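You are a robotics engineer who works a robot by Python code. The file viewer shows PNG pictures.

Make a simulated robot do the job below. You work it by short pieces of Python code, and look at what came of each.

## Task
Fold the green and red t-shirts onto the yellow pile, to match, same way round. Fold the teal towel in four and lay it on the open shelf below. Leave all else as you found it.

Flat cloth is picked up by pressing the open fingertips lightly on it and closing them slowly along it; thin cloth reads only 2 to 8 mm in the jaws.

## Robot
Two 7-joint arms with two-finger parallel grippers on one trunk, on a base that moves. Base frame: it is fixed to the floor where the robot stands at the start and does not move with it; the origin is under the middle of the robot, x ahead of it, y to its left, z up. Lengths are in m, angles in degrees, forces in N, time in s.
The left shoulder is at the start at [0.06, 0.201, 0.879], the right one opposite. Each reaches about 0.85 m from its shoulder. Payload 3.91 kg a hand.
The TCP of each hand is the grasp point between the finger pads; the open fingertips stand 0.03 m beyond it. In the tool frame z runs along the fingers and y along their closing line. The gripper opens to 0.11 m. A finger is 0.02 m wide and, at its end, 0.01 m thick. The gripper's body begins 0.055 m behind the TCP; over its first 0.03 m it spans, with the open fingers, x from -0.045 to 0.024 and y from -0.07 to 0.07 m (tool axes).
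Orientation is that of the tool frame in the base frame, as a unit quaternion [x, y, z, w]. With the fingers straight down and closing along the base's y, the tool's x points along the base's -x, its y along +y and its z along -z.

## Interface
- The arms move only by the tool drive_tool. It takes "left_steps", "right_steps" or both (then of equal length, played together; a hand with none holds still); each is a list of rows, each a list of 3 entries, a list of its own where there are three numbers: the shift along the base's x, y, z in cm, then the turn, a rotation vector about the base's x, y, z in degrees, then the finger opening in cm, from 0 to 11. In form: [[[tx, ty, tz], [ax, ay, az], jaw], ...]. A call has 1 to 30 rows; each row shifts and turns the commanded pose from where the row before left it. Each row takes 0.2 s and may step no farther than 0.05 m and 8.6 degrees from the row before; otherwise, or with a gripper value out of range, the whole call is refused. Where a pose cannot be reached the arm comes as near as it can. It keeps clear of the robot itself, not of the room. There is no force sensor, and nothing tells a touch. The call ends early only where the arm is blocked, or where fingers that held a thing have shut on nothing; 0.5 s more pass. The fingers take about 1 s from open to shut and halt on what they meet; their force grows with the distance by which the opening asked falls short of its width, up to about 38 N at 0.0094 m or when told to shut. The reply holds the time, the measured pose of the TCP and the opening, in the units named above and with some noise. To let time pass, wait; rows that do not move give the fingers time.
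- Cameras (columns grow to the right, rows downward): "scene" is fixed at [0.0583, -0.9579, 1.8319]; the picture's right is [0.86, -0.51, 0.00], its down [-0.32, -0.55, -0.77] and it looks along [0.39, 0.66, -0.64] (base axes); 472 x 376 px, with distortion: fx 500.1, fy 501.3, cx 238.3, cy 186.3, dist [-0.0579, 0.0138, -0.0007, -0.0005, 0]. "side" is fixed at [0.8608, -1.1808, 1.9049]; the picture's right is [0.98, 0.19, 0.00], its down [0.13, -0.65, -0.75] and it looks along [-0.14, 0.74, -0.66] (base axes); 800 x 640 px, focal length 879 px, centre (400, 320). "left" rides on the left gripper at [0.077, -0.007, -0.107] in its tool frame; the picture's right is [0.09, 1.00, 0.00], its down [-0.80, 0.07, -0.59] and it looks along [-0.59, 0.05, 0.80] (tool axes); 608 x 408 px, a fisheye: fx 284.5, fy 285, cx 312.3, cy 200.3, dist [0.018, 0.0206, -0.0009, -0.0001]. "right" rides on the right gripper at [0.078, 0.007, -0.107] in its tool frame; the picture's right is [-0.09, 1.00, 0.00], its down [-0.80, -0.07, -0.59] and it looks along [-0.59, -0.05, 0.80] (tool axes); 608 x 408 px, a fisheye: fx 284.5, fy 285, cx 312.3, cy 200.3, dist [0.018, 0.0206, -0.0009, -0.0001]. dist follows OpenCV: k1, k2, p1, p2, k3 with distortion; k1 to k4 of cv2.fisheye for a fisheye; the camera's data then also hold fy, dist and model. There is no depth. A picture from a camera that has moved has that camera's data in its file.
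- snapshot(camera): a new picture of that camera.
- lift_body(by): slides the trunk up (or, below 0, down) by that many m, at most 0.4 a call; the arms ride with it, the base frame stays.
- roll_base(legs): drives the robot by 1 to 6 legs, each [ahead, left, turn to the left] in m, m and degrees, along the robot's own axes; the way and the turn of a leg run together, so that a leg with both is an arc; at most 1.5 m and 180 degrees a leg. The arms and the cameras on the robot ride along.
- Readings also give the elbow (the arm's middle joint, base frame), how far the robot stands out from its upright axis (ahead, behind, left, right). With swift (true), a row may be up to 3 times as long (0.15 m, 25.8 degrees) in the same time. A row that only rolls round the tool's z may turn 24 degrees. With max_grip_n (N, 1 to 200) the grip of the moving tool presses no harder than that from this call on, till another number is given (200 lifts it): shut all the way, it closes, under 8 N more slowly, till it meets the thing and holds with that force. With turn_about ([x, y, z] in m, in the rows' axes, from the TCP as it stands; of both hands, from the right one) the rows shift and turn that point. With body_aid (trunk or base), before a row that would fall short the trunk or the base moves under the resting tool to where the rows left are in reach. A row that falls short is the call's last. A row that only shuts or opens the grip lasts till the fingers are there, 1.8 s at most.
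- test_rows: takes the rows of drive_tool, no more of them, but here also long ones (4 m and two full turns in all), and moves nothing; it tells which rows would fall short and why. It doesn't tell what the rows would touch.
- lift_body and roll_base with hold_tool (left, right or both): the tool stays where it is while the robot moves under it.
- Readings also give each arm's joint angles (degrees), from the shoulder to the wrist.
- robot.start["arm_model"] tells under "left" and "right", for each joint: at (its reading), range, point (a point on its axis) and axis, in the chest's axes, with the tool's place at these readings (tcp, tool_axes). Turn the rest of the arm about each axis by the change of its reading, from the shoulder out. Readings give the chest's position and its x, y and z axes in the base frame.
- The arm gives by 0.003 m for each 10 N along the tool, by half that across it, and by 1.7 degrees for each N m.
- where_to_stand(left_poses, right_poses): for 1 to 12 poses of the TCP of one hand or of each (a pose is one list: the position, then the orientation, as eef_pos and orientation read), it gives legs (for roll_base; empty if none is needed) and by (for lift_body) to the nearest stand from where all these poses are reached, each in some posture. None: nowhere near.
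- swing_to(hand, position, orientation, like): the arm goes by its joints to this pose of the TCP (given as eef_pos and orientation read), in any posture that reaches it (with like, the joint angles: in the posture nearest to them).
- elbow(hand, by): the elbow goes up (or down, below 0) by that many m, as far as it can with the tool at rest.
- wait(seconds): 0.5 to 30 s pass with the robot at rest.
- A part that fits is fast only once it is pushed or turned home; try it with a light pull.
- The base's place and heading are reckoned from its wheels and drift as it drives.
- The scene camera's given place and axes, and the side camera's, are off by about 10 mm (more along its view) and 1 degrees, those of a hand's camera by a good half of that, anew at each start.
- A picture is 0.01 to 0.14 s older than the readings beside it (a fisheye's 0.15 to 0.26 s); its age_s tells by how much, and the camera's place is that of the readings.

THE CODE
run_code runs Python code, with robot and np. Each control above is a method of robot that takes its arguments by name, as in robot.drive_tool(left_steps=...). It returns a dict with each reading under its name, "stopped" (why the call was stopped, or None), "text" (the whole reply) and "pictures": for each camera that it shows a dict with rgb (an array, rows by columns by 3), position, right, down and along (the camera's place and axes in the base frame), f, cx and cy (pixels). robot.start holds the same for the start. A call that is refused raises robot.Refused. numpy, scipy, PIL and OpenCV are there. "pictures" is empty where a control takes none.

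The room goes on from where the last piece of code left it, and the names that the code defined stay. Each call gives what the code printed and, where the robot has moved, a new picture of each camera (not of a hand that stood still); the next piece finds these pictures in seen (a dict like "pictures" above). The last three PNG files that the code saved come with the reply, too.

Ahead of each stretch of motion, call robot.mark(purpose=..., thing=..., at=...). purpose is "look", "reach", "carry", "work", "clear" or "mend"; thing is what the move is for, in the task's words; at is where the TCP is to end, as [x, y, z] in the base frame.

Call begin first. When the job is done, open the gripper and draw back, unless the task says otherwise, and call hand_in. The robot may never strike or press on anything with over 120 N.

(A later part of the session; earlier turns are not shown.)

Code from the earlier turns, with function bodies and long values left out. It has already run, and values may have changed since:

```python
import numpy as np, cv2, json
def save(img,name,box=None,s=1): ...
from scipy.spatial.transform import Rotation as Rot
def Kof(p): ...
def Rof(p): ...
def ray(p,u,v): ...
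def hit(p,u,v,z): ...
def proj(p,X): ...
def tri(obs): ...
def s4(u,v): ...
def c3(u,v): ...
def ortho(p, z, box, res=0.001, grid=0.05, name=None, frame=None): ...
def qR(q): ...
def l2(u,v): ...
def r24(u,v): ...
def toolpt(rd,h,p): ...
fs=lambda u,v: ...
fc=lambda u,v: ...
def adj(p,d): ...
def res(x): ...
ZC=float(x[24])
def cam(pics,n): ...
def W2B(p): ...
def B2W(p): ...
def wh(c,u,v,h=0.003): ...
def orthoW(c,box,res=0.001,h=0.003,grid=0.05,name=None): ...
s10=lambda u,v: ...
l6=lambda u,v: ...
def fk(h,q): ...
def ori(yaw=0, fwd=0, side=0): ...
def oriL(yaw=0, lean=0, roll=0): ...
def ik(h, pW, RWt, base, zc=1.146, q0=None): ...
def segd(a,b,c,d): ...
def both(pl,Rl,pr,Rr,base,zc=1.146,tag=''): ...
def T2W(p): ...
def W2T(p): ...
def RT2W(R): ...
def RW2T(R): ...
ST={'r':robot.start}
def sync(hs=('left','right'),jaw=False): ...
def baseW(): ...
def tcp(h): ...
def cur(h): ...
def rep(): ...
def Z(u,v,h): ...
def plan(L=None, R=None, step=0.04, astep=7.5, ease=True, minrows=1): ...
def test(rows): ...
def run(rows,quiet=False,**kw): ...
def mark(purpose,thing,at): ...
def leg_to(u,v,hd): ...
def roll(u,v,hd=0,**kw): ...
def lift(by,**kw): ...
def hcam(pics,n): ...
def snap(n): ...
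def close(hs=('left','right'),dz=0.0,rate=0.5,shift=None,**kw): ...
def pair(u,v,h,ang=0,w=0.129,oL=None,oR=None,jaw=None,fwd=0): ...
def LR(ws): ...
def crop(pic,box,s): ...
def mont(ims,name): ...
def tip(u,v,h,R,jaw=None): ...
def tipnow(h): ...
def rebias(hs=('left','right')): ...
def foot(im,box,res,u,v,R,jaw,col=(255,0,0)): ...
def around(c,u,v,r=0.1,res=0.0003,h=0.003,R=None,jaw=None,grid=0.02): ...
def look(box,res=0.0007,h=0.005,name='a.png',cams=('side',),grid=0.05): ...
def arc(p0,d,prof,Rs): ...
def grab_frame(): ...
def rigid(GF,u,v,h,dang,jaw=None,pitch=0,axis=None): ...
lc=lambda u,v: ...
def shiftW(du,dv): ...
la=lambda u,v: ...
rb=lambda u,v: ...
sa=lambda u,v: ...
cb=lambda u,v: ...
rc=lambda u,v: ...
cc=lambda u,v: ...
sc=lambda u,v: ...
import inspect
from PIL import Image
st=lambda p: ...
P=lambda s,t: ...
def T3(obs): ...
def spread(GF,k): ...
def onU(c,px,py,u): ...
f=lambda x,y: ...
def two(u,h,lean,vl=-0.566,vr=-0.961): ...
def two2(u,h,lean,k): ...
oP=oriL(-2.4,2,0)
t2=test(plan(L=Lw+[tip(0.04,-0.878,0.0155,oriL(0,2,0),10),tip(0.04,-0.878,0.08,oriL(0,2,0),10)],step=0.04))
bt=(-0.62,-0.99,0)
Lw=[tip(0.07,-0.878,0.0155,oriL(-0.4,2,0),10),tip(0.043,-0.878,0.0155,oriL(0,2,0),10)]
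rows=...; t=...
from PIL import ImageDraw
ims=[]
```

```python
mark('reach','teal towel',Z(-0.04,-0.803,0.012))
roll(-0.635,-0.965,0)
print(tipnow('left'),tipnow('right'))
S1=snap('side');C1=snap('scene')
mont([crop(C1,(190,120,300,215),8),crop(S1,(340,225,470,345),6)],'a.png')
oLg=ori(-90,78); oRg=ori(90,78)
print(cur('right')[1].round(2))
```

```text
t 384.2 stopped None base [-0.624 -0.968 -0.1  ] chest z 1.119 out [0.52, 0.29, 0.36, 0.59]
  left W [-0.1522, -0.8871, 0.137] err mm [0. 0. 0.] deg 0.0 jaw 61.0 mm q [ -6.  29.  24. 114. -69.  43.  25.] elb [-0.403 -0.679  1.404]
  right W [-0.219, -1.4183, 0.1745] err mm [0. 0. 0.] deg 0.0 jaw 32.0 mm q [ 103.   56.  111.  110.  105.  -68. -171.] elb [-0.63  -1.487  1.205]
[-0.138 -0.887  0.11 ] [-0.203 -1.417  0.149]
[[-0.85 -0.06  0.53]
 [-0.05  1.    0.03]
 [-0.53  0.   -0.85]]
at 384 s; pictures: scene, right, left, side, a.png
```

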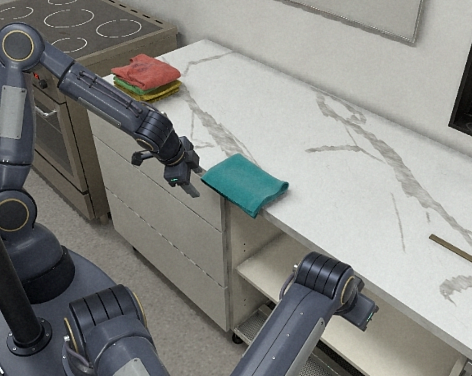

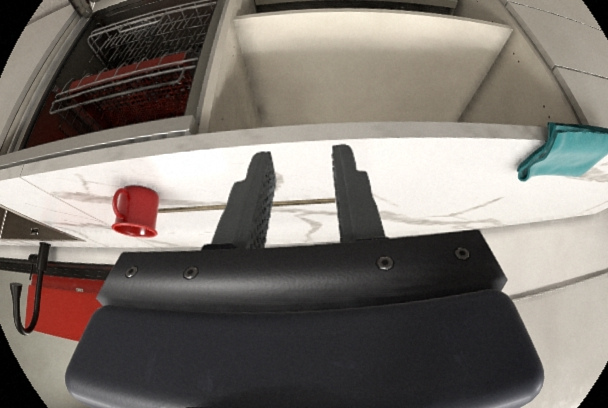

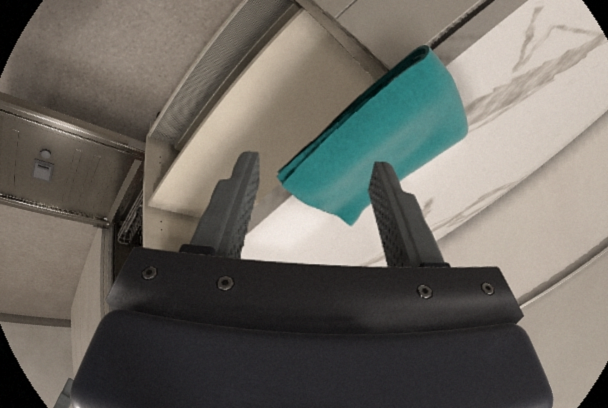

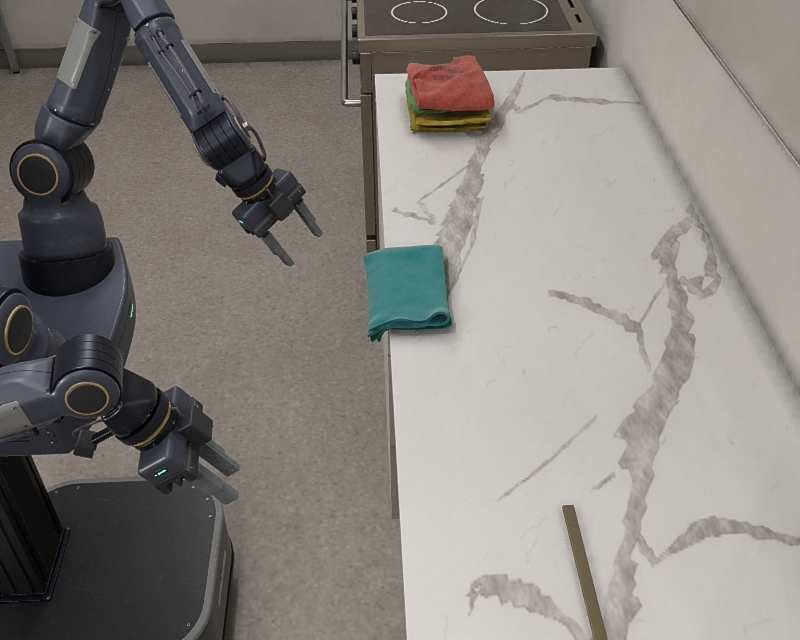

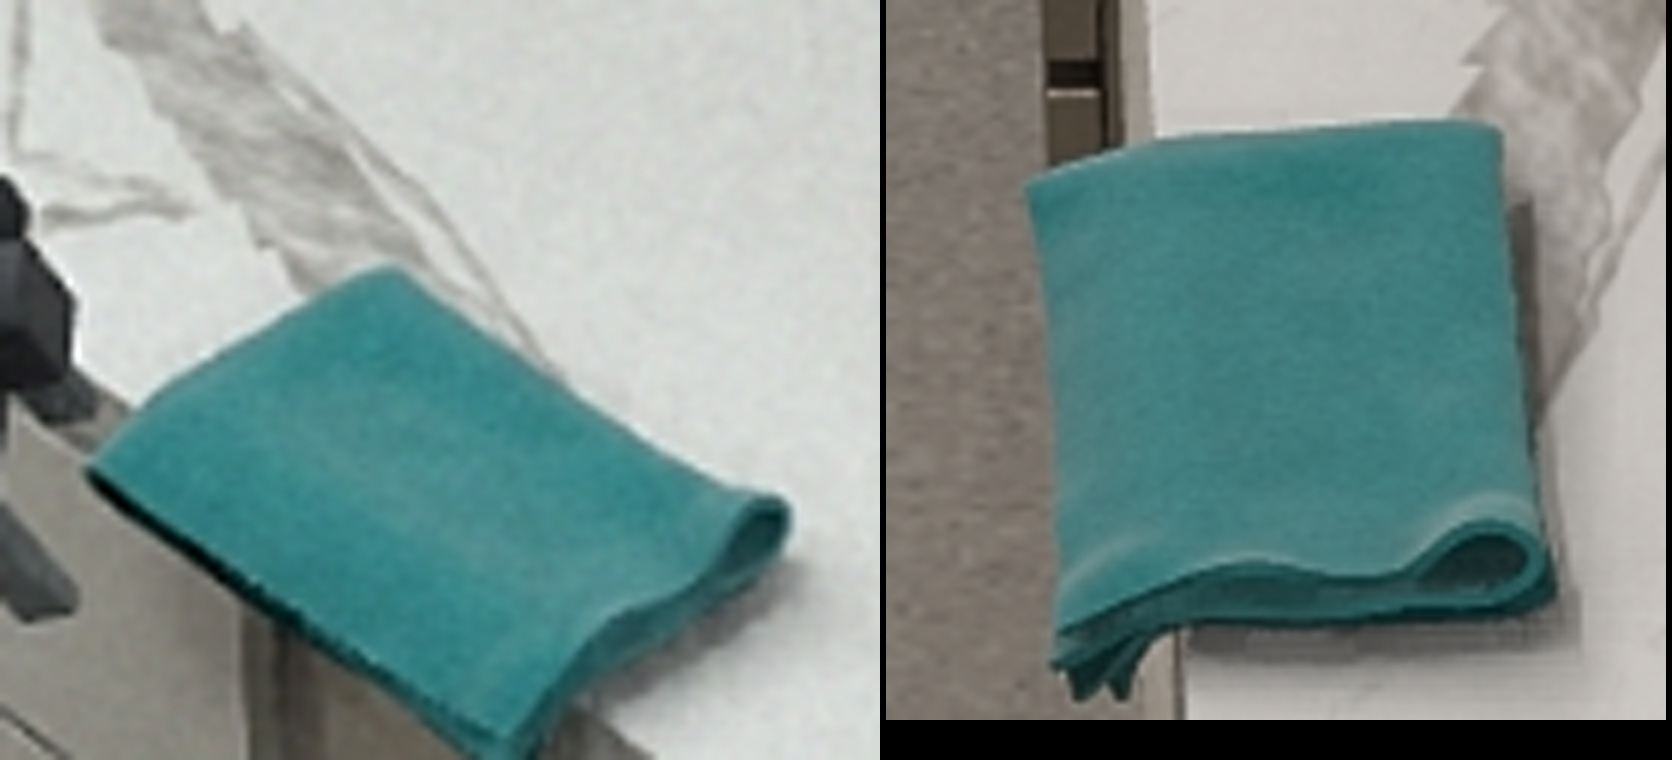

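```python
oLg=ori(-90,85); oRg=ori(90,85)
Lw=[tip(-0.13,-0.85,0.075,ori(-66,48),7),tip(-0.11,-0.815,0.03,ori(-82,70),8.5),tip(-0.085,-0.803,0.0,oLg,9)]
Rw=[tip(-0.16,-1.26,0.11,ori(32,50),5),tip(-0.125,-1.07,0.045,ori(68,71),8),tip(-0.085,-0.953,0.0,oRg,9)]
rows=plan(L=Lw,R=Rw,step=0.045,astep=8)
t=test(rows)
t2=test(plan(L=Lw+[tip(-0.01,-0.803,0.003,oLg),tip(-0.02,-0.803,0.06,oLg),tip(-0.10,-0.85,0.07,ori(-90,75))],R=Rw+[tip(-0.01,-0.953,0.003,oRg),tip(-0.02,-0.953,0.06,oRg),tip(-0.10,-1.0,0.07,ori(90,75))],step=0.045,astep=8))
```

```text
14 rows: left hand would fall short: row 10, 11, 12 (row 10: joint 5 at its end (1 is at the shoulder); short by 0.012 m and 5.0 degrees; another posture of the arm reaches the last pose; with body_aid the robot looks for a place from which the rows are in reach)
19 rows: left hand would fall short: row 10, 11, 12, 15, 16 (row 10: joint 5 at its end (1 is at the shoulder); short by 0.012 m and 5.0 degrees; another posture of the arm reaches the last pose; with body_aid the robot looks for a place from which the rows are in reach)
at 384 s; pictures: scene, side
```

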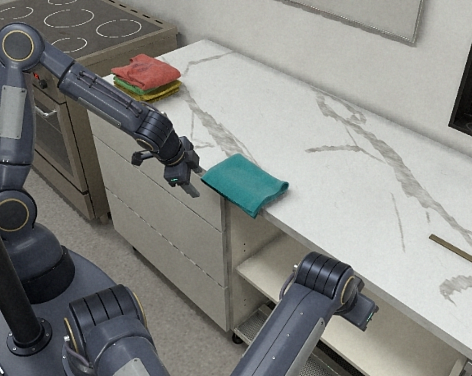

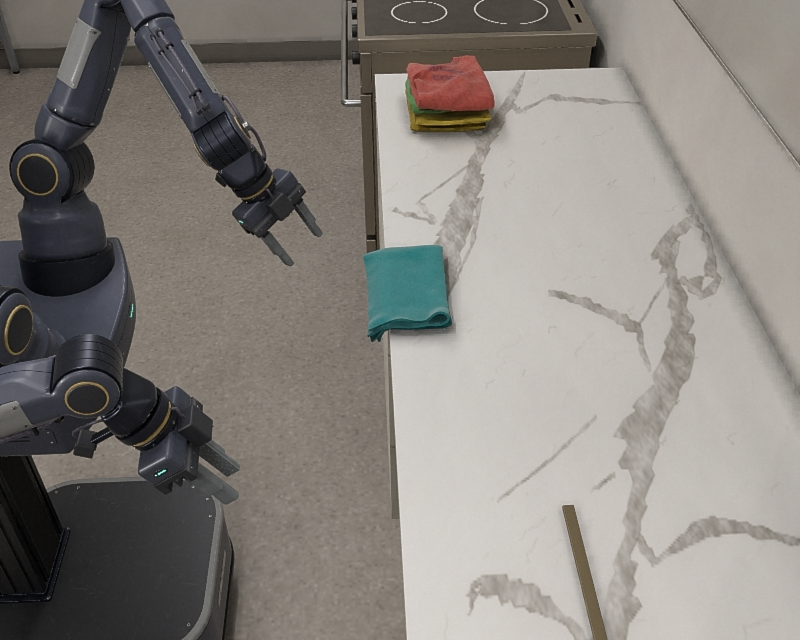

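```python
import io,contextlib
def qtest(rows):
    with contextlib.redirect_stdout(io.StringIO()): return test(rows)
good=[]
for side in (-10,-20,-30):
  for v1 in (-0.84,-0.80):
    Lw=[tip(-0.14,v1,0.06,ori(-62,40,side),7),tip(-0.12,-0.81,0.02,ori(-80,66,side*0.6),8.5),tip(-0.085,-0.803,0.0,oLg,9)]
    rows=plan(L=Lw,R=Rw,step=0.045,astep=8)
    t=qtest(rows); print(side,v1,len(rows['left']),t[:170])
    if 'every row' in t: good.append((side,v1))
```

```text
-10 -0.84 14 left hand would fall short: row 9, 10, 11, 12, 13, 14 (row 9: joint 5 at its end (1 is at the shoulder); short by 0.003 m and 2.0 degrees; another posture of the arm reac
-10 -0.8 14 left hand would fall short: row 9, 10, 11, 12, 13, 14 (row 9: joint 5 at its end (1 is at the shoulder); short by 0.003 m and 2.0 degrees; another posture of the arm reac
-20 -0.84 14 left hand would fall short: row 10, 11, 12, 13, 14 (row 10: joint 2, 5 at its end (1 is at the shoulder); short by 0.01 m and 7.0 degrees; another posture of the arm reac
-20 -0.8 14 left hand would fall short: row 10, 11, 12, 13, 14 (row 10: joint 2, 5 at its end (1 is at the shoulder); short by 0.01 m and 7.0 degrees; another posture of the arm reac
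-30 -0.84 15 left hand would fall short: row 11, 12, 13, 14, 15 (row 11: joint 2, 5 at its end (1 is at the shoulder); short by 0.008 m and 7.0 degrees; another posture of the arm rea
-30 -0.8 15 left hand would fall short: row 11, 12, 13, 14, 15 (row 11: joint 2, 5 at its end (1 is at the shoulder); short by 0.009 m and 7.0 degrees; another posture of the arm rea
at 384 s; pictures: scene, side
```

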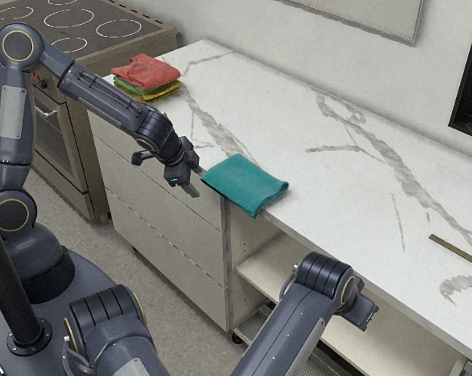

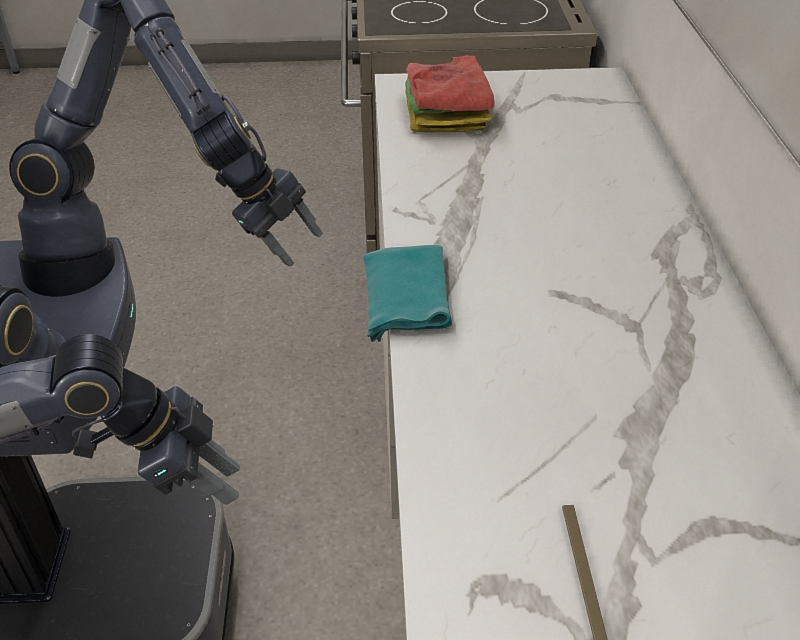

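```python
print([k for k in ST['r'].keys()])
b=baseW(); zc=1.119
qn=np.array([-6,29,24,114,-69,43,25.])
def pathchk(h,q0,q1,b,zc):
    Rb=Rot.from_euler('z',b[2],degrees=True).as_matrix(); ob=np.array([b[0],b[1],zc])
    for s in np.linspace(0,1,7):
        t,Rt,J,A=fk(h,q0+(q1-q0)*s); T=Rb@(t+0.03*Rt[:,2])+ob
        print('  ',(T-[0,0,ZC]).round(3),'z',(Rb@Rt[:,2]).round(2),'elb',(Rb@J[3]+ob).round(2))
for q0 in ([10,60,20,125,-20,-70,-70],[25,70,40,125,-40,-70,-60]):
    a=ik('left',*tip(-0.11,-0.803,0.0,oLg)[:2],b,zc,q0=q0); print(a['err'].round(4),a['aerr'].round(2),a['q'].round()); pathchk('left',qn,a['q'],b,zc)
```

```text
['stopped', 'text', 'time', 'left_eef_pos', 'left_orientation', 'left_gripper_width', 'left_joint angles', 'left_elbow', 'right_eef_pos', 'right_orientation', 'right_gripper_width', 'right_joint angles', 'right_elbow', 'trunk travel left (down, up)', 'robot x, y, heading', 'stands out', 'chest position', 'chest axes', 'pictures']
0.0 0.0 [ -11.   75.  -17.  126.    7. -103.  -91.]
   [-0.14  -0.888  0.109] z [ 0.46 -0.   -0.89] elb [-0.4  -0.68  1.4 ]
   [-0.169 -0.961  0.046] z [ 0.31 -0.34 -0.89] elb [-0.36 -0.7   1.38]
   [-0.173 -1.007  0.016] z [ 0.32 -0.57 -0.76] elb [-0.33 -0.71  1.36]
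   [-0.149 -1.01  -0.003] z [ 0.48 -0.64 -0.6 ] elb [-0.3  -0.73  1.33]
   [-0.116 -0.966 -0.019] z [ 0.72 -0.52 -0.46] elb [-0.28 -0.75  1.3 ]
   [-0.099 -0.887 -0.023] z [ 0.91 -0.26 -0.31] elb [-0.26 -0.77  1.26]
   [-0.11  -0.803 -0.   ] z [ 1.   -0.   -0.09] elb [-0.25 -0.8   1.22]
0.0 0.0 [   1.   72.   -7.  126.   -1. -104. -104.]
   [-0.14  -0.888  0.109] z [ 0.46 -0.   -0.89] elb [-0.4  -0.68  1.4 ]
   [-0.165 -0.959  0.05 ] z [ 0.33 -0.35 -0.88] elb [-0.37 -0.69  1.38]
   [-0.167 -1.005  0.027] z [ 0.33 -0.6  -0.73] elb [-0.33 -0.7   1.36]
   [-0.143 -1.011  0.017] z [ 0.49 -0.68 -0.54] elb [-0.3  -0.71  1.33]
   [-0.11  -0.97   0.005] z [ 0.72 -0.57 -0.38] elb [-0.28 -0.71  1.29]
   [-0.094 -0.892 -0.005] z [ 0.92 -0.31 -0.25] elb [-0.26 -0.72  1.25]
   [-0.11  -0.803 -0.   ] z [ 1.   -0.   -0.09] elb [-0.24 -0.73  1.21]
at 384 s; pictures: none, as the robot has not moved
```

```python
mark('reach','teal towel',Z(-0.04,-0.803,0.008))
lift(-0.125)
print(tipnow('left'),tipnow('right'))
Lw=[tip(-0.125,-0.85,-0.01,ori(-66,48),7),tip(-0.105,-0.815,-0.005,ori(-82,70),8.5),tip(-0.08,-0.803,0.0,oLg,9)]
Rw=[tip(-0.16,-1.26,0.02,ori(32,50),5),tip(-0.125,-1.07,0.01,ori(68,71),8),tip(-0.08,-0.953,0.0,oRg,9)]
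rows=plan(L=Lw,R=Rw,step=0.045,astep=8)
t=test(rows)
t2=test(plan(L=Lw+[tip(-0.01,-0.803,0.003,oLg),tip(-0.02,-0.803,0.06,oLg),tip(-0.10,-0.85,0.07,ori(-90,75))],R=Rw+[tip(-0.01,-0.953,0.003,oRg),tip(-0.02,-0.953,0.06,oRg),tip(-0.10,-1.0,0.07,ori(90,75))],step=0.045,astep=8))
```

```text
t 386.3 stopped None base [-0.624 -0.968 -0.1  ] chest z 0.9939 out [0.52, 0.29, 0.36, 0.59]
  left W [-0.1521, -0.887, 0.0132] err mm [0. 0. 0.] deg 0.0 jaw 61.0 mm q [ -6.  29.  24. 114. -69.  43.  25.] elb [-0.404 -0.679  1.279]
  right W [-0.2193, -1.4181, 0.0502] err mm [0. 0. 0.] deg 0.0 jaw 32.0 mm q [ 103.   56.  111.  110.  105.  -68. -171.] elb [-0.63  -1.487  1.081]
[-0.138 -0.887 -0.013] [-0.203 -1.417  0.025]
14 rows: left hand would fall short: row 12, 13, 14 (row 12: joint 5 at its end (1 is at the shoulder); short by 0.008 m and 5.0 degrees; another posture of the arm reaches the last pose; with body_aid the robot looks for a place from which the rows are in reach)
19 rows: left hand would fall short: row 12, 13, 14 (row 12: joint 5 at its end (1 is at the shoulder); short by 0.007 m and 5.0 degrees; another posture of the arm reaches the last pose; with body_aid the robot looks for a place from which the rows are in reach)
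at 386 s; pictures: scene, right, left, side
```

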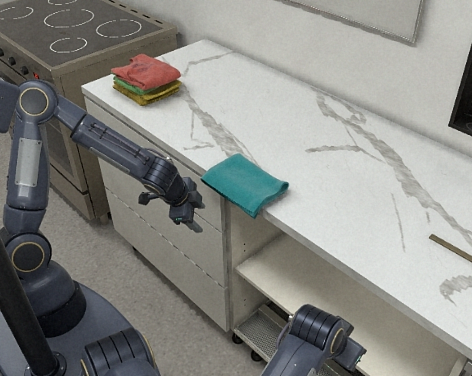

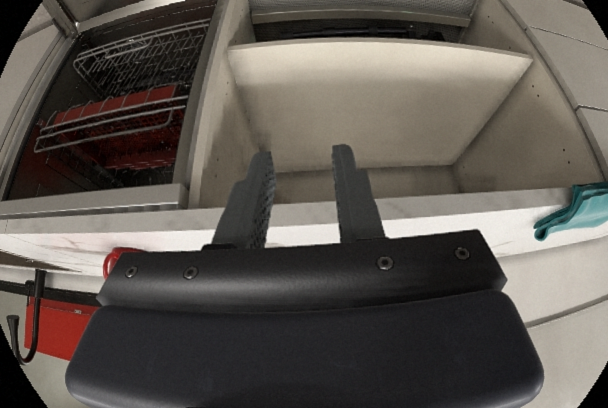

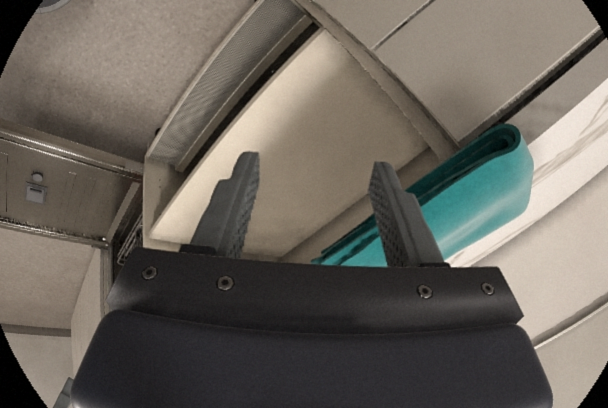

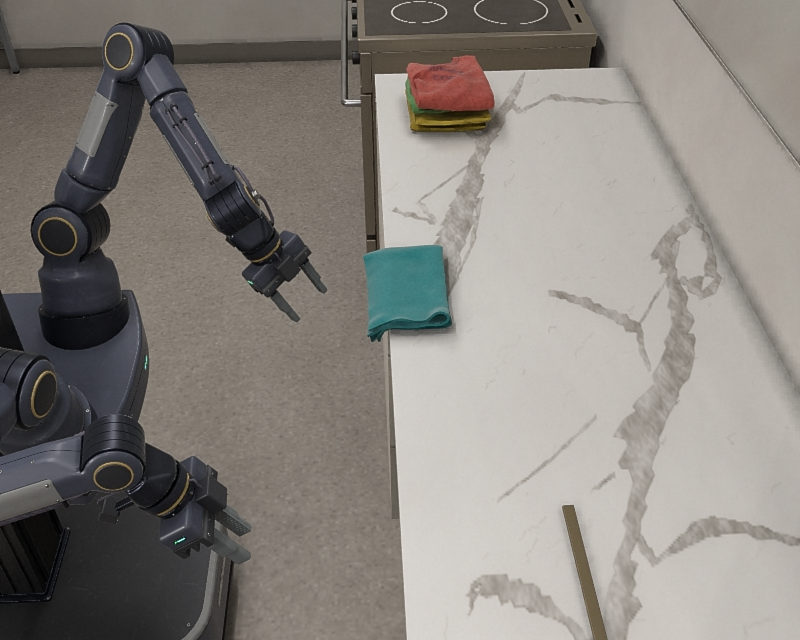

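```python
def Rz_(a): return Rot.from_euler('z',a,degrees=True).as_matrix()
for fw,toe in ((78,0),(74,0),(78,6),(74,6)):
    oLg=Rz_(toe)@ori(-90,fw); oRg=ori(90,fw)
    Lw=[tip(-0.122,-0.85,-0.01,Rz_(toe*0.4)@ori(-66,46),7),tip(-0.10,-0.815,-0.005,Rz_(toe*0.8)@ori(-82,64),8.5),tip(-0.075,-0.803,0.0,oLg,9)]
    Rw=[tip(-0.16,-1.26,0.02,ori(32,48),5),tip(-0.12,-1.07,0.01,ori(68,66),8),tip(-0.075,-0.953,0.0,oRg,9)]
    t=qtest(plan(L=Lw+[tip(-0.005,-0.803,0.003,oLg),tip(-0.02,-0.803,0.06,oLg),tip(-0.10,-0.9,0.07,ori(-90,68))],R=Rw+[tip(-0.005,-0.953,0.003,oRg),tip(-0.02,-0.953,0.06,oRg),tip(-0.10,-1.05,0.07,ori(90,68))],step=0.045,astep=8))
    print(fw,toe,t[:200])
```

```text
78 0 left hand would fall short: row 15, 16 (row 15: joint 5 at its end (1 is at the shoulder); short by 0.006 m and 3.0 degrees; another posture of the arm reaches the last pose; with body_aid the robot l
74 0 left hand would fall short: row 16 (row 16: joint 5 at its end (1 is at the shoulder); short by 0.006 m and 1.0 degrees; another posture of the arm reaches the last pose; with body_aid the robot looks
78 6 every row is in reach
74 6 every row is in reach
at 386 s; pictures: scene, side
```

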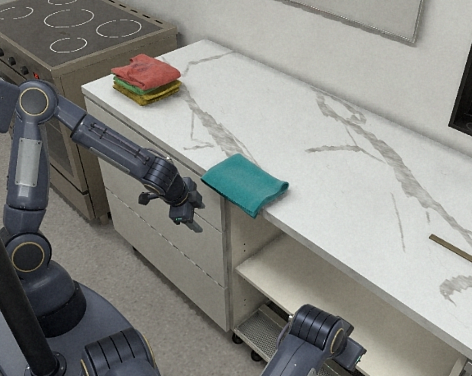

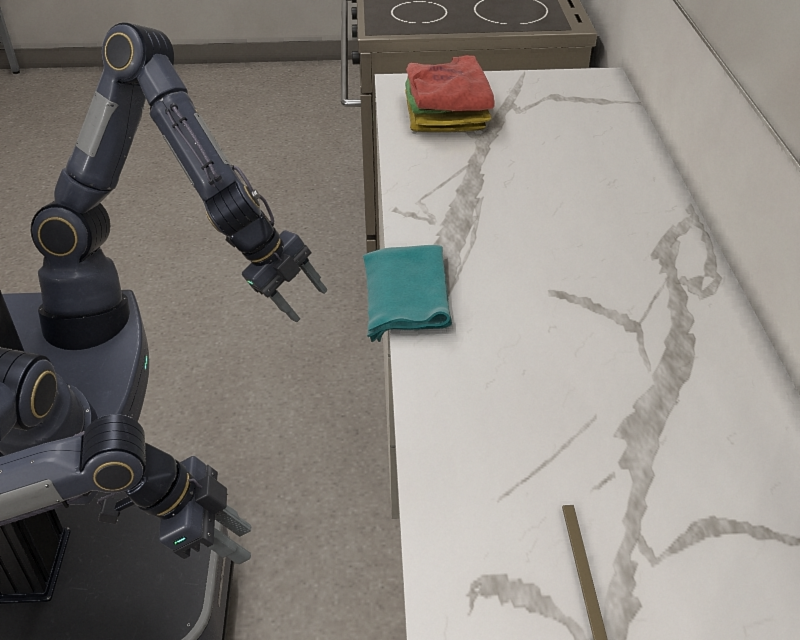

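```python
fw,toe=78,6
oLg=Rz_(toe)@ori(-90,fw); oRg=ori(90,fw)
Lw=[tip(-0.122,-0.85,-0.01,Rz_(toe*0.4)@ori(-66,46),7),tip(-0.10,-0.815,-0.005,Rz_(toe*0.8)@ori(-82,64),8.5),tip(-0.075,-0.806,-0.003,oLg,9)]
Rw=[tip(-0.16,-1.26,0.02,ori(32,48),5),tip(-0.12,-1.07,0.01,ori(68,66),8),tip(-0.075,-0.955,-0.003,oRg,9)]
rows=plan(L=Lw,R=Rw,step=0.045,astep=8)
t=test(rows)
if 'every row' in t:
    run(rows)
    L1=snap('left');R1=snap('right');S1=snap('side');C1=snap('scene')
    mont([crop(L1,(100,0,500,280),2.2),crop(R1,(100,0,500,280),2.2)],'a.png')
    mont([crop(C1,(150,140,300,260),6),crop(S1,(290,225,470,365),5)],'c.png')
```

```text
14 rows: every row is in reach
t 390.4 stopped None base [-0.624 -0.968 -0.1  ] chest z 0.9946 out [0.56, 0.29, 0.34, 0.33]
  left W [-0.1046, -0.8085, 0.0024] err mm [-0.4  0.5 -0.9] deg 0.3 jaw 91.0 mm q [  -3.   43.    8.  131. -160.   76.   62.] elb [-0.336 -0.691  1.233]
  right W [-0.104, -0.9551, 0.0026] err mm [ 0.3 -0.1 -0.7] deg 0.2 jaw 89.0 mm q [   2.   68.   45.  118.   24.  -94. -149.] elb [-0.251 -1.223  1.106]
at 390 s; pictures: scene, right, left, side, a.png, c.png
```

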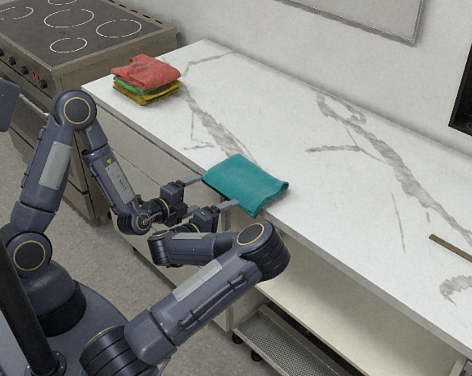

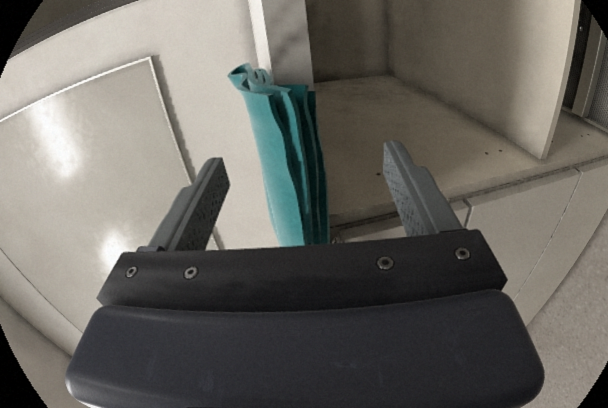

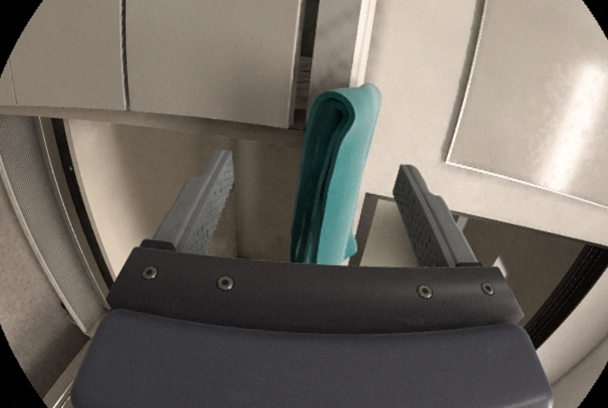

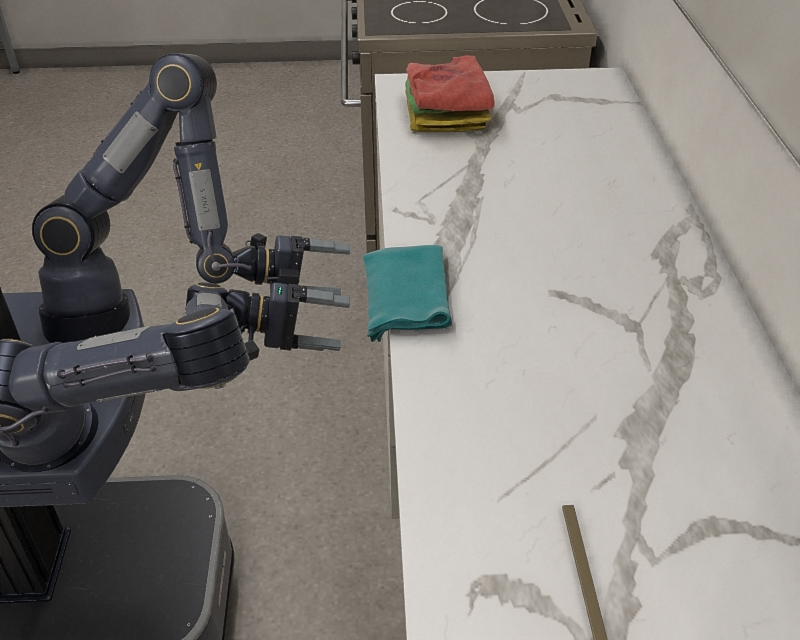

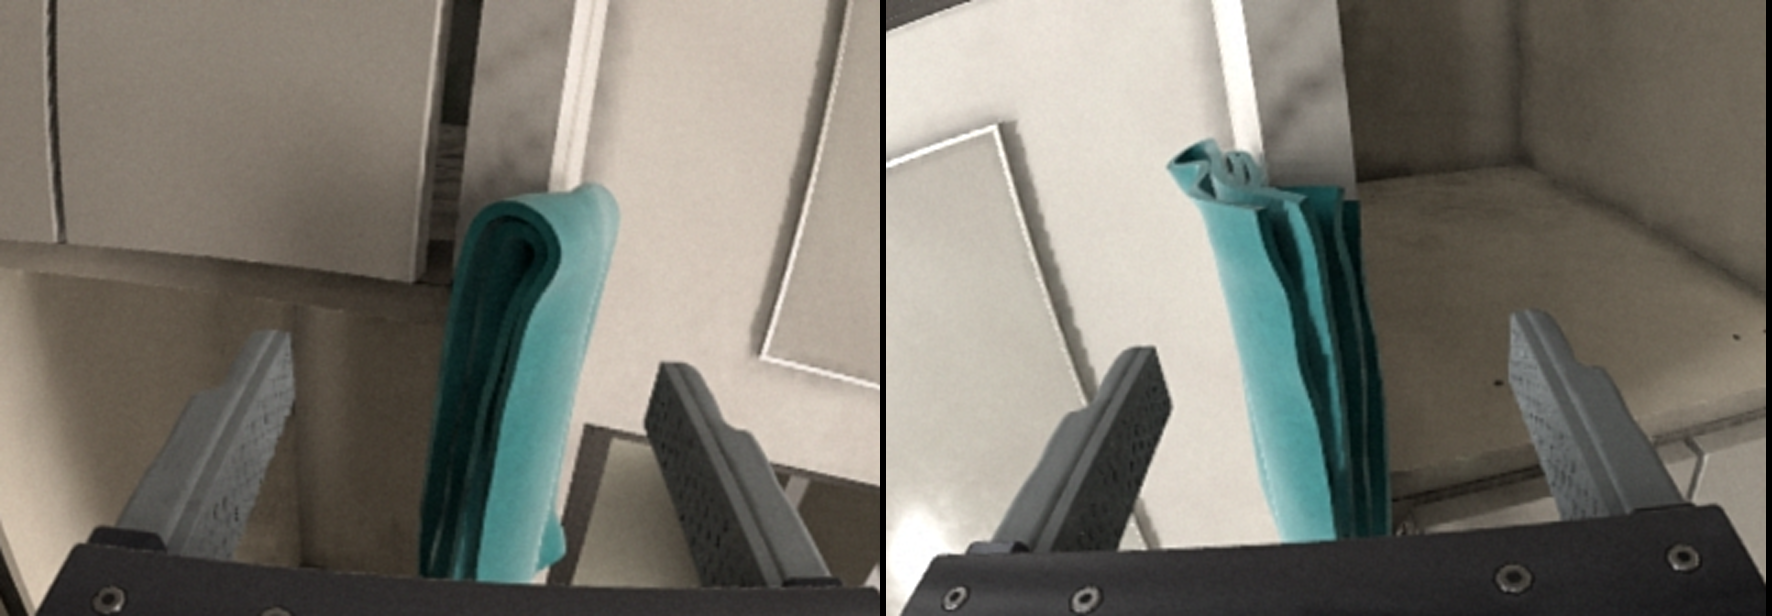

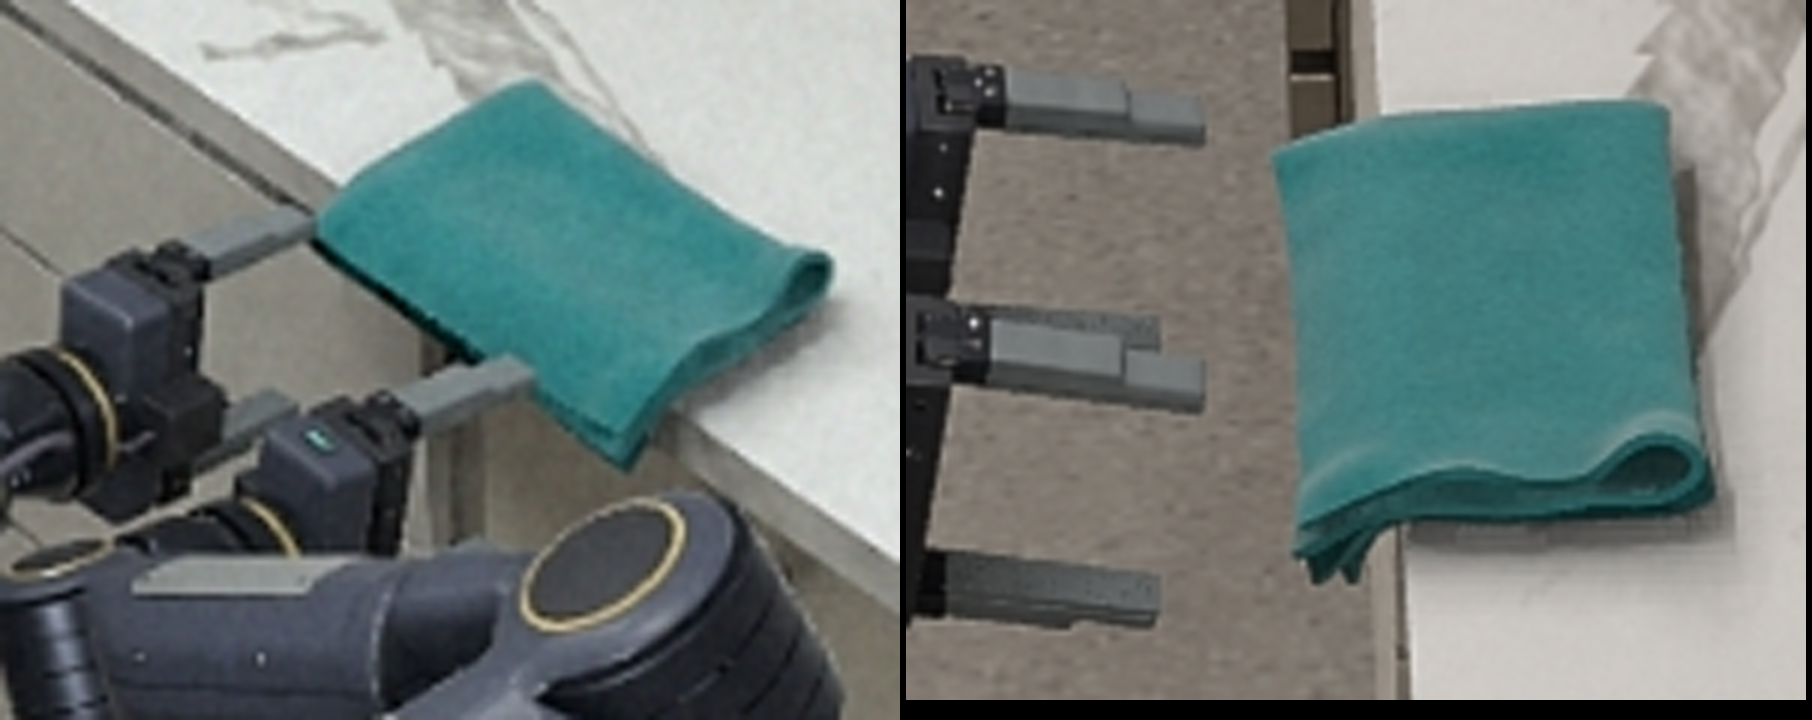

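```python
def ftips(h):
    p,R,j=cur(h); out=[]
    for s in(1,-1): out.append((p+0.03*R[:,2]+s*(j/200+0.005)*R[:,1]-[0,0,ZC]).round(3))
    return out
print('right',ftips('right'),T3([(S1,349.8,302),(C1,238.8,200.8)]))
print('left',ftips('left'),T3([(S1,349.8,249.4),(C1,202,176.3)]))
print('edge',wh(S1,290+(1407-906)/5,225+600/5,0.0),wh(S1,290+(1378-906)/5,225+60/5,0.0))
print('bottom corner',T3([(S1,290+(1352-906)/5,225+580/5),(R1,100+(1360-886)/2.2,201/2.2)]))
print('top corner',T3([(S1,290+(1298-906)/5,225+527/5),(R1,100+(1258-886)/2.2,209/2.2)]))
print('2nd corner',T3([(S1,290+(1318-906)/5,225+580/5),(R1,100+(1342-886)/2.2,187/2.2)]))
print('crease top',T3([(S1,290+(1274-906)/5,225+157/5),(L1,100+525/2.2,202/2.2)]))
for nm,c,q in(('R top edge',R1,(100+(1254-886)/2.2,100/2.2)),('R low edge',R1,(100+(1346-886)/2.2,100/2.2)),('L top edge',L1,(100+562/2.2,100/2.2)),('L low edge',L1,(100+470/2.2,100/2.2))):
    print(nm,onU(c,*q,0.0))
```

```text
right [array([-0.085, -0.955, -0.052]), array([-0.065, -0.955,  0.046])] (array([-0.066, -0.963,  0.05 ]), array([0.001, 0.001]))
left [array([-0.065, -0.805,  0.046]), array([-0.085, -0.807, -0.052])] (array([-0.065, -0.812,  0.048]), array([0., 0.]))
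edge [-0.001 -1.019  0.909] [ 0.001 -0.71   0.909]
bottom corner (array([-0.019, -0.979, -0.026]), array([0.001, 0.001]))
top corner (array([-0.037, -0.986,  0.006]), array([0.001, 0.001]))
2nd corner (array([-0.03 , -0.987, -0.019]), array([0., 0.]))
crease top (array([-0.041, -0.767, -0.001]), array([0.001, 0.001]))
R top edge [ 0.    -1.013  0.001]
R low edge [ 0.    -1.009 -0.028]
L top edge [ 0.    -0.737  0.003]
L low edge [ 0.    -0.741 -0.027]
at 390 s; pictures: none, as the robot has not moved
```

```python
vl,vr=-0.797,-0.948
def hz(u,h,jaw=None,fw=78,dv=0,toe=6): return [tip(u,vl+dv,h,Rz_(toe)@ori(-90,fw),jaw),tip(u,vr+dv,h,ori(90,fw),jaw)]
ws=[hz(-0.03,-0.004,9),hz(0.0,-0.004,8.4),hz(-0.0035,0.001,5.4),hz(-0.0065,0.005,2.6),hz(-0.008,0.007,0)]
rows=plan(**LR(ws),step=[0.025,0.014,0.0025,0.002,0.001],ease=False)
rows={h:v+[[[0,0,0],[0,0,0],0.0]] for h,v in rows.items()}
t=test(rows)
if 'every row' in t:
    mark('reach','teal towel',ws[-1][0][0])
    run(rows)
    L1=snap('left');R1=snap('right');S1=snap('side');C1=snap('scene')
    mont([crop(L1,(150,0,500,280),2.5),crop(R1,(150,0,500,280),2.5)],'a.png')
    mont([crop(C1,(170,140,300,240),7),crop(S1,(320,230,470,350),6)],'c.png')
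```

```text
13 rows: every row is in reach
t 394.7 stopped None base [-0.624 -0.968 -0.1  ] chest z 0.9934 out [0.62, 0.29, 0.35, 0.33]
  left W [-0.0379, -0.8009, 0.0131] err mm [-0.8 -0.9 -0.2] deg 0.4 jaw 11.2 mm q [  -2.   43.    7.  119. -161.   65.   59.] elb [-0.335 -0.686  1.229]
  right W [-0.0367, -0.9479, 0.0137] err mm [0.7 0.1 0.4] deg 0.3 jaw 10.6 mm q [   3.   68.   45.  106.   24.  -82. -153.] elb [-0.253 -1.226  1.109]
at 395 s; pictures: scene, right, left, side, a.png, c.png
```

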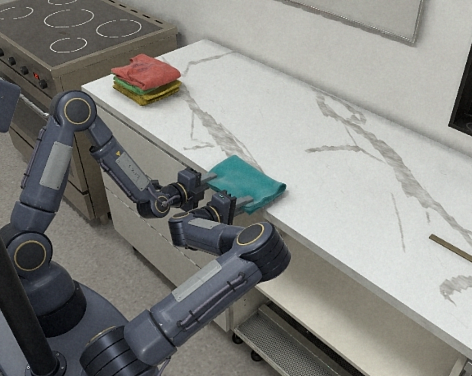

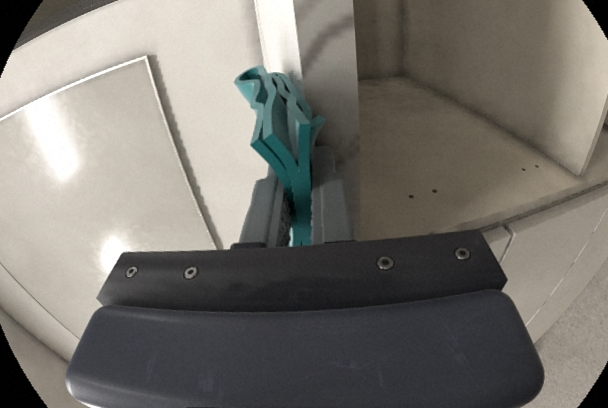

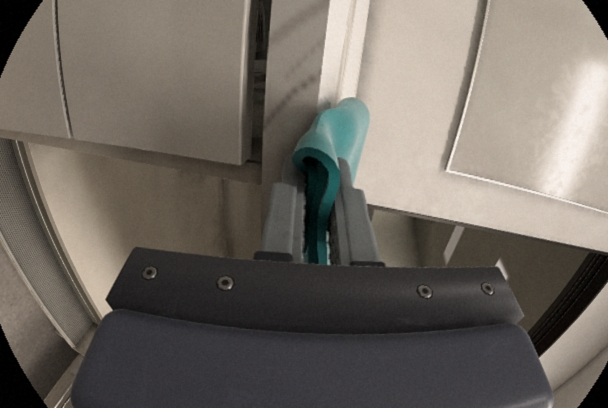

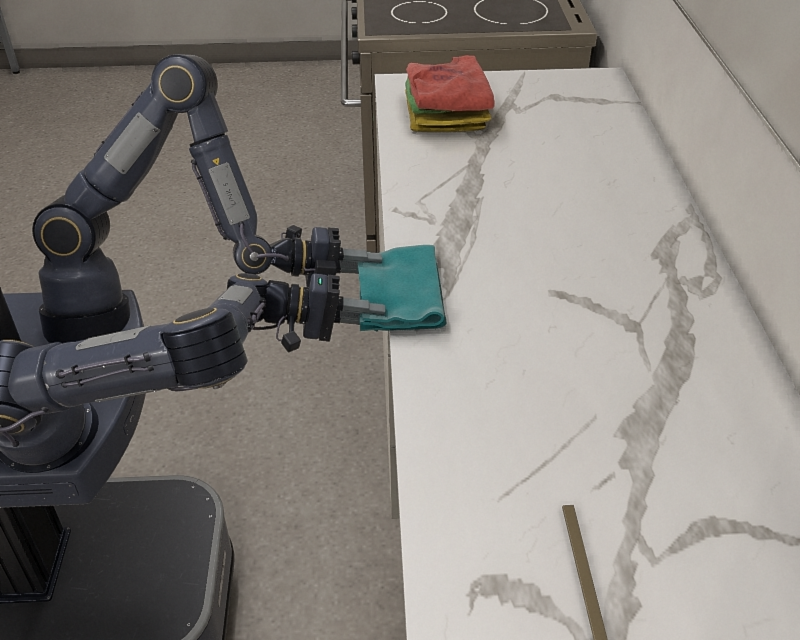

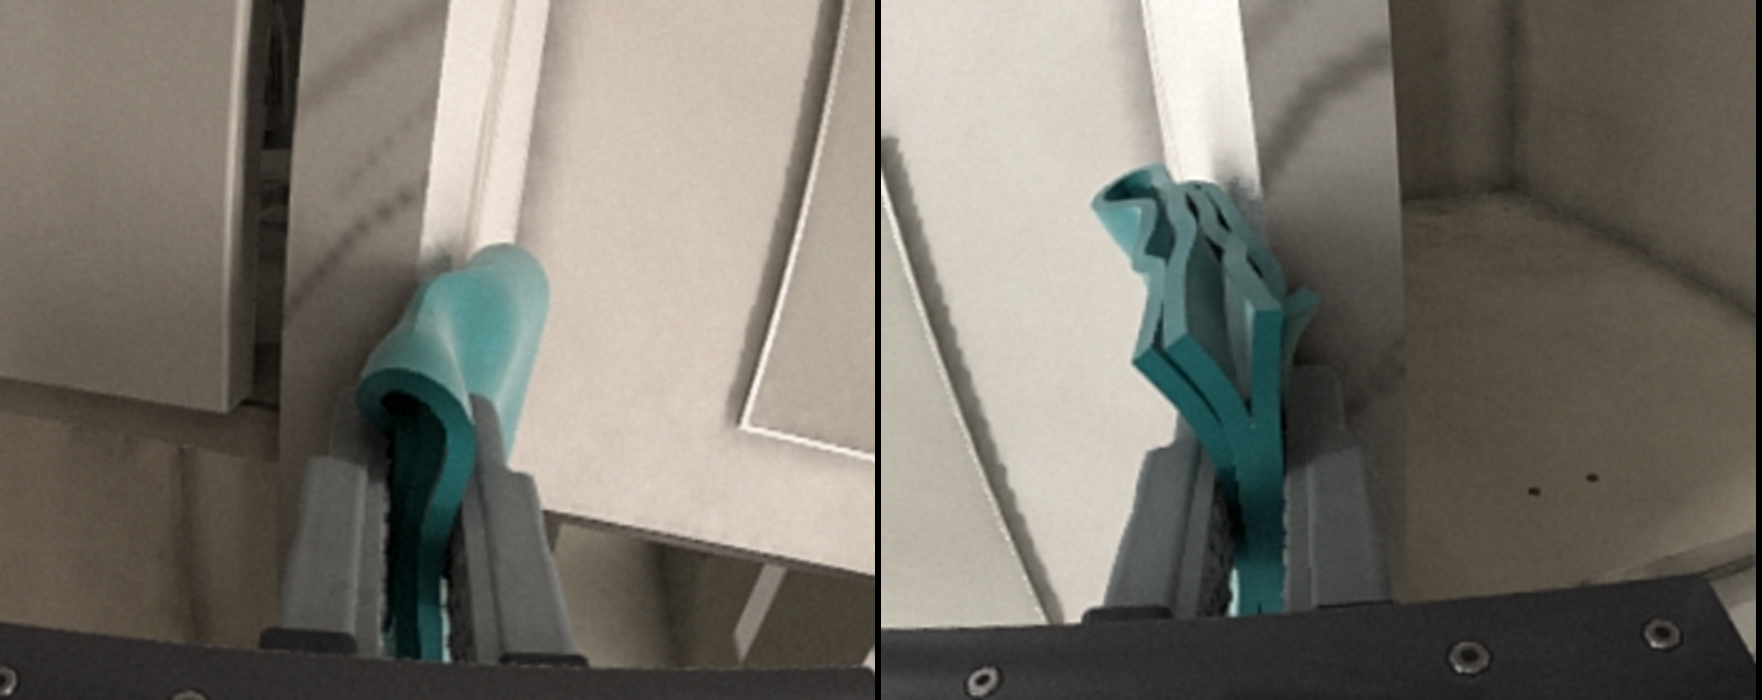

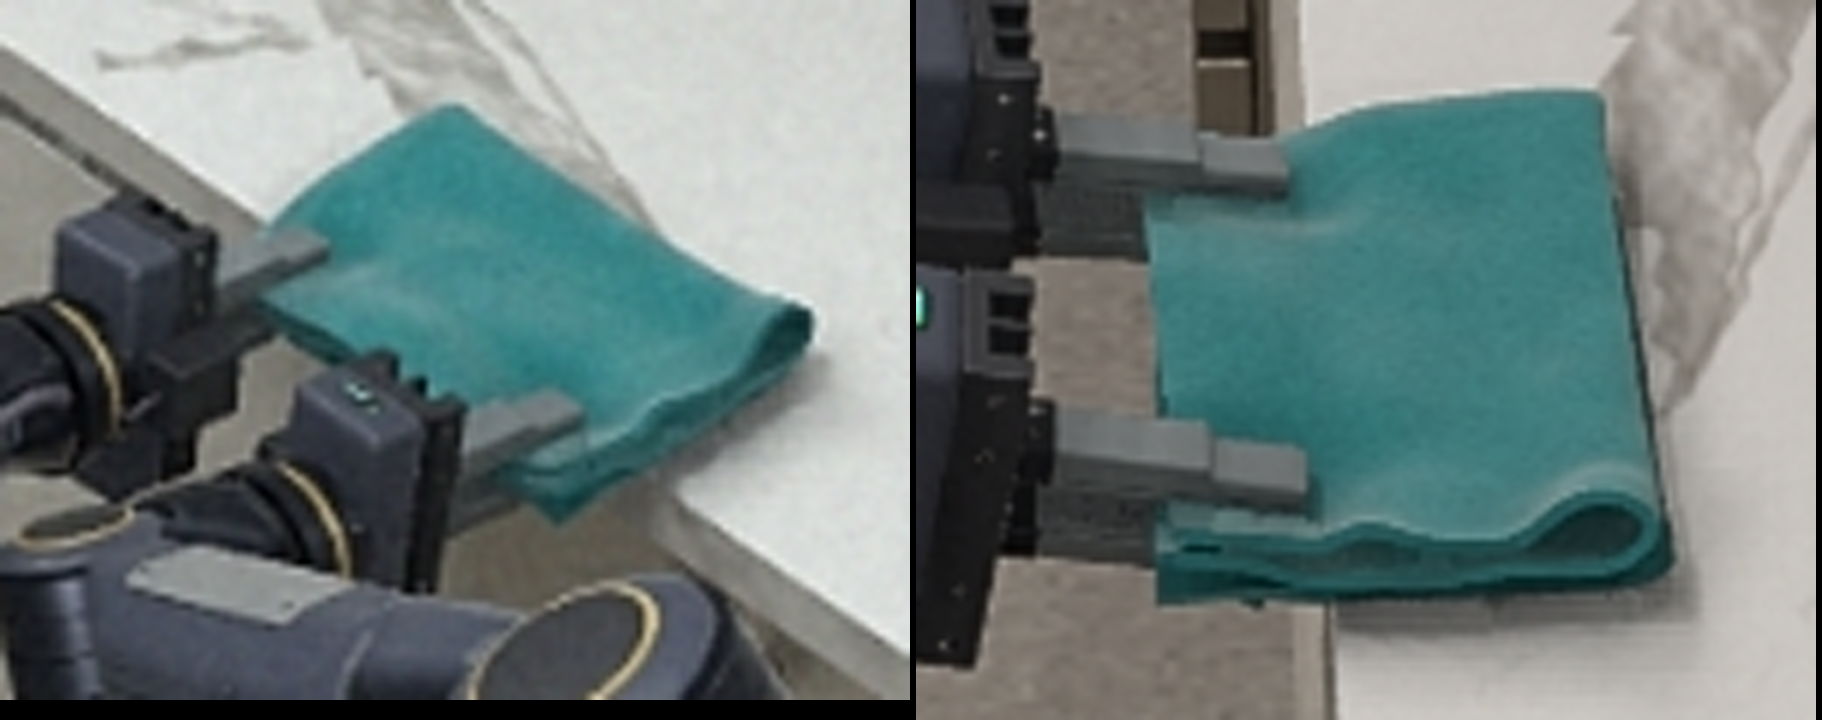

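```python
mont([crop(R1,(225,55,365,250),5),crop(L1,(265,85,395,270),5)],'a.png')
mont([crop(C1,(222,180,272,222),18),crop(S1,(350,305,400,340),18)],'c.png')
print(T3([(S1,320+(1255-916)/6,230+603/6),(R1,150+(1312-881)/2.5,295/2.5)]))
print(T3([(S1,320+(1160-916)/6,230+602/6),(R1,150+(1268-881)/2.5,312/2.5)]))
```

```text
(array([-0.023, -0.977, -0.003]), array([0.001, 0.001]))
(array([-0.05 , -0.987,  0.009]), array([0.002, 0.002]))
at 395 s; pictures: a.png, c.png
```

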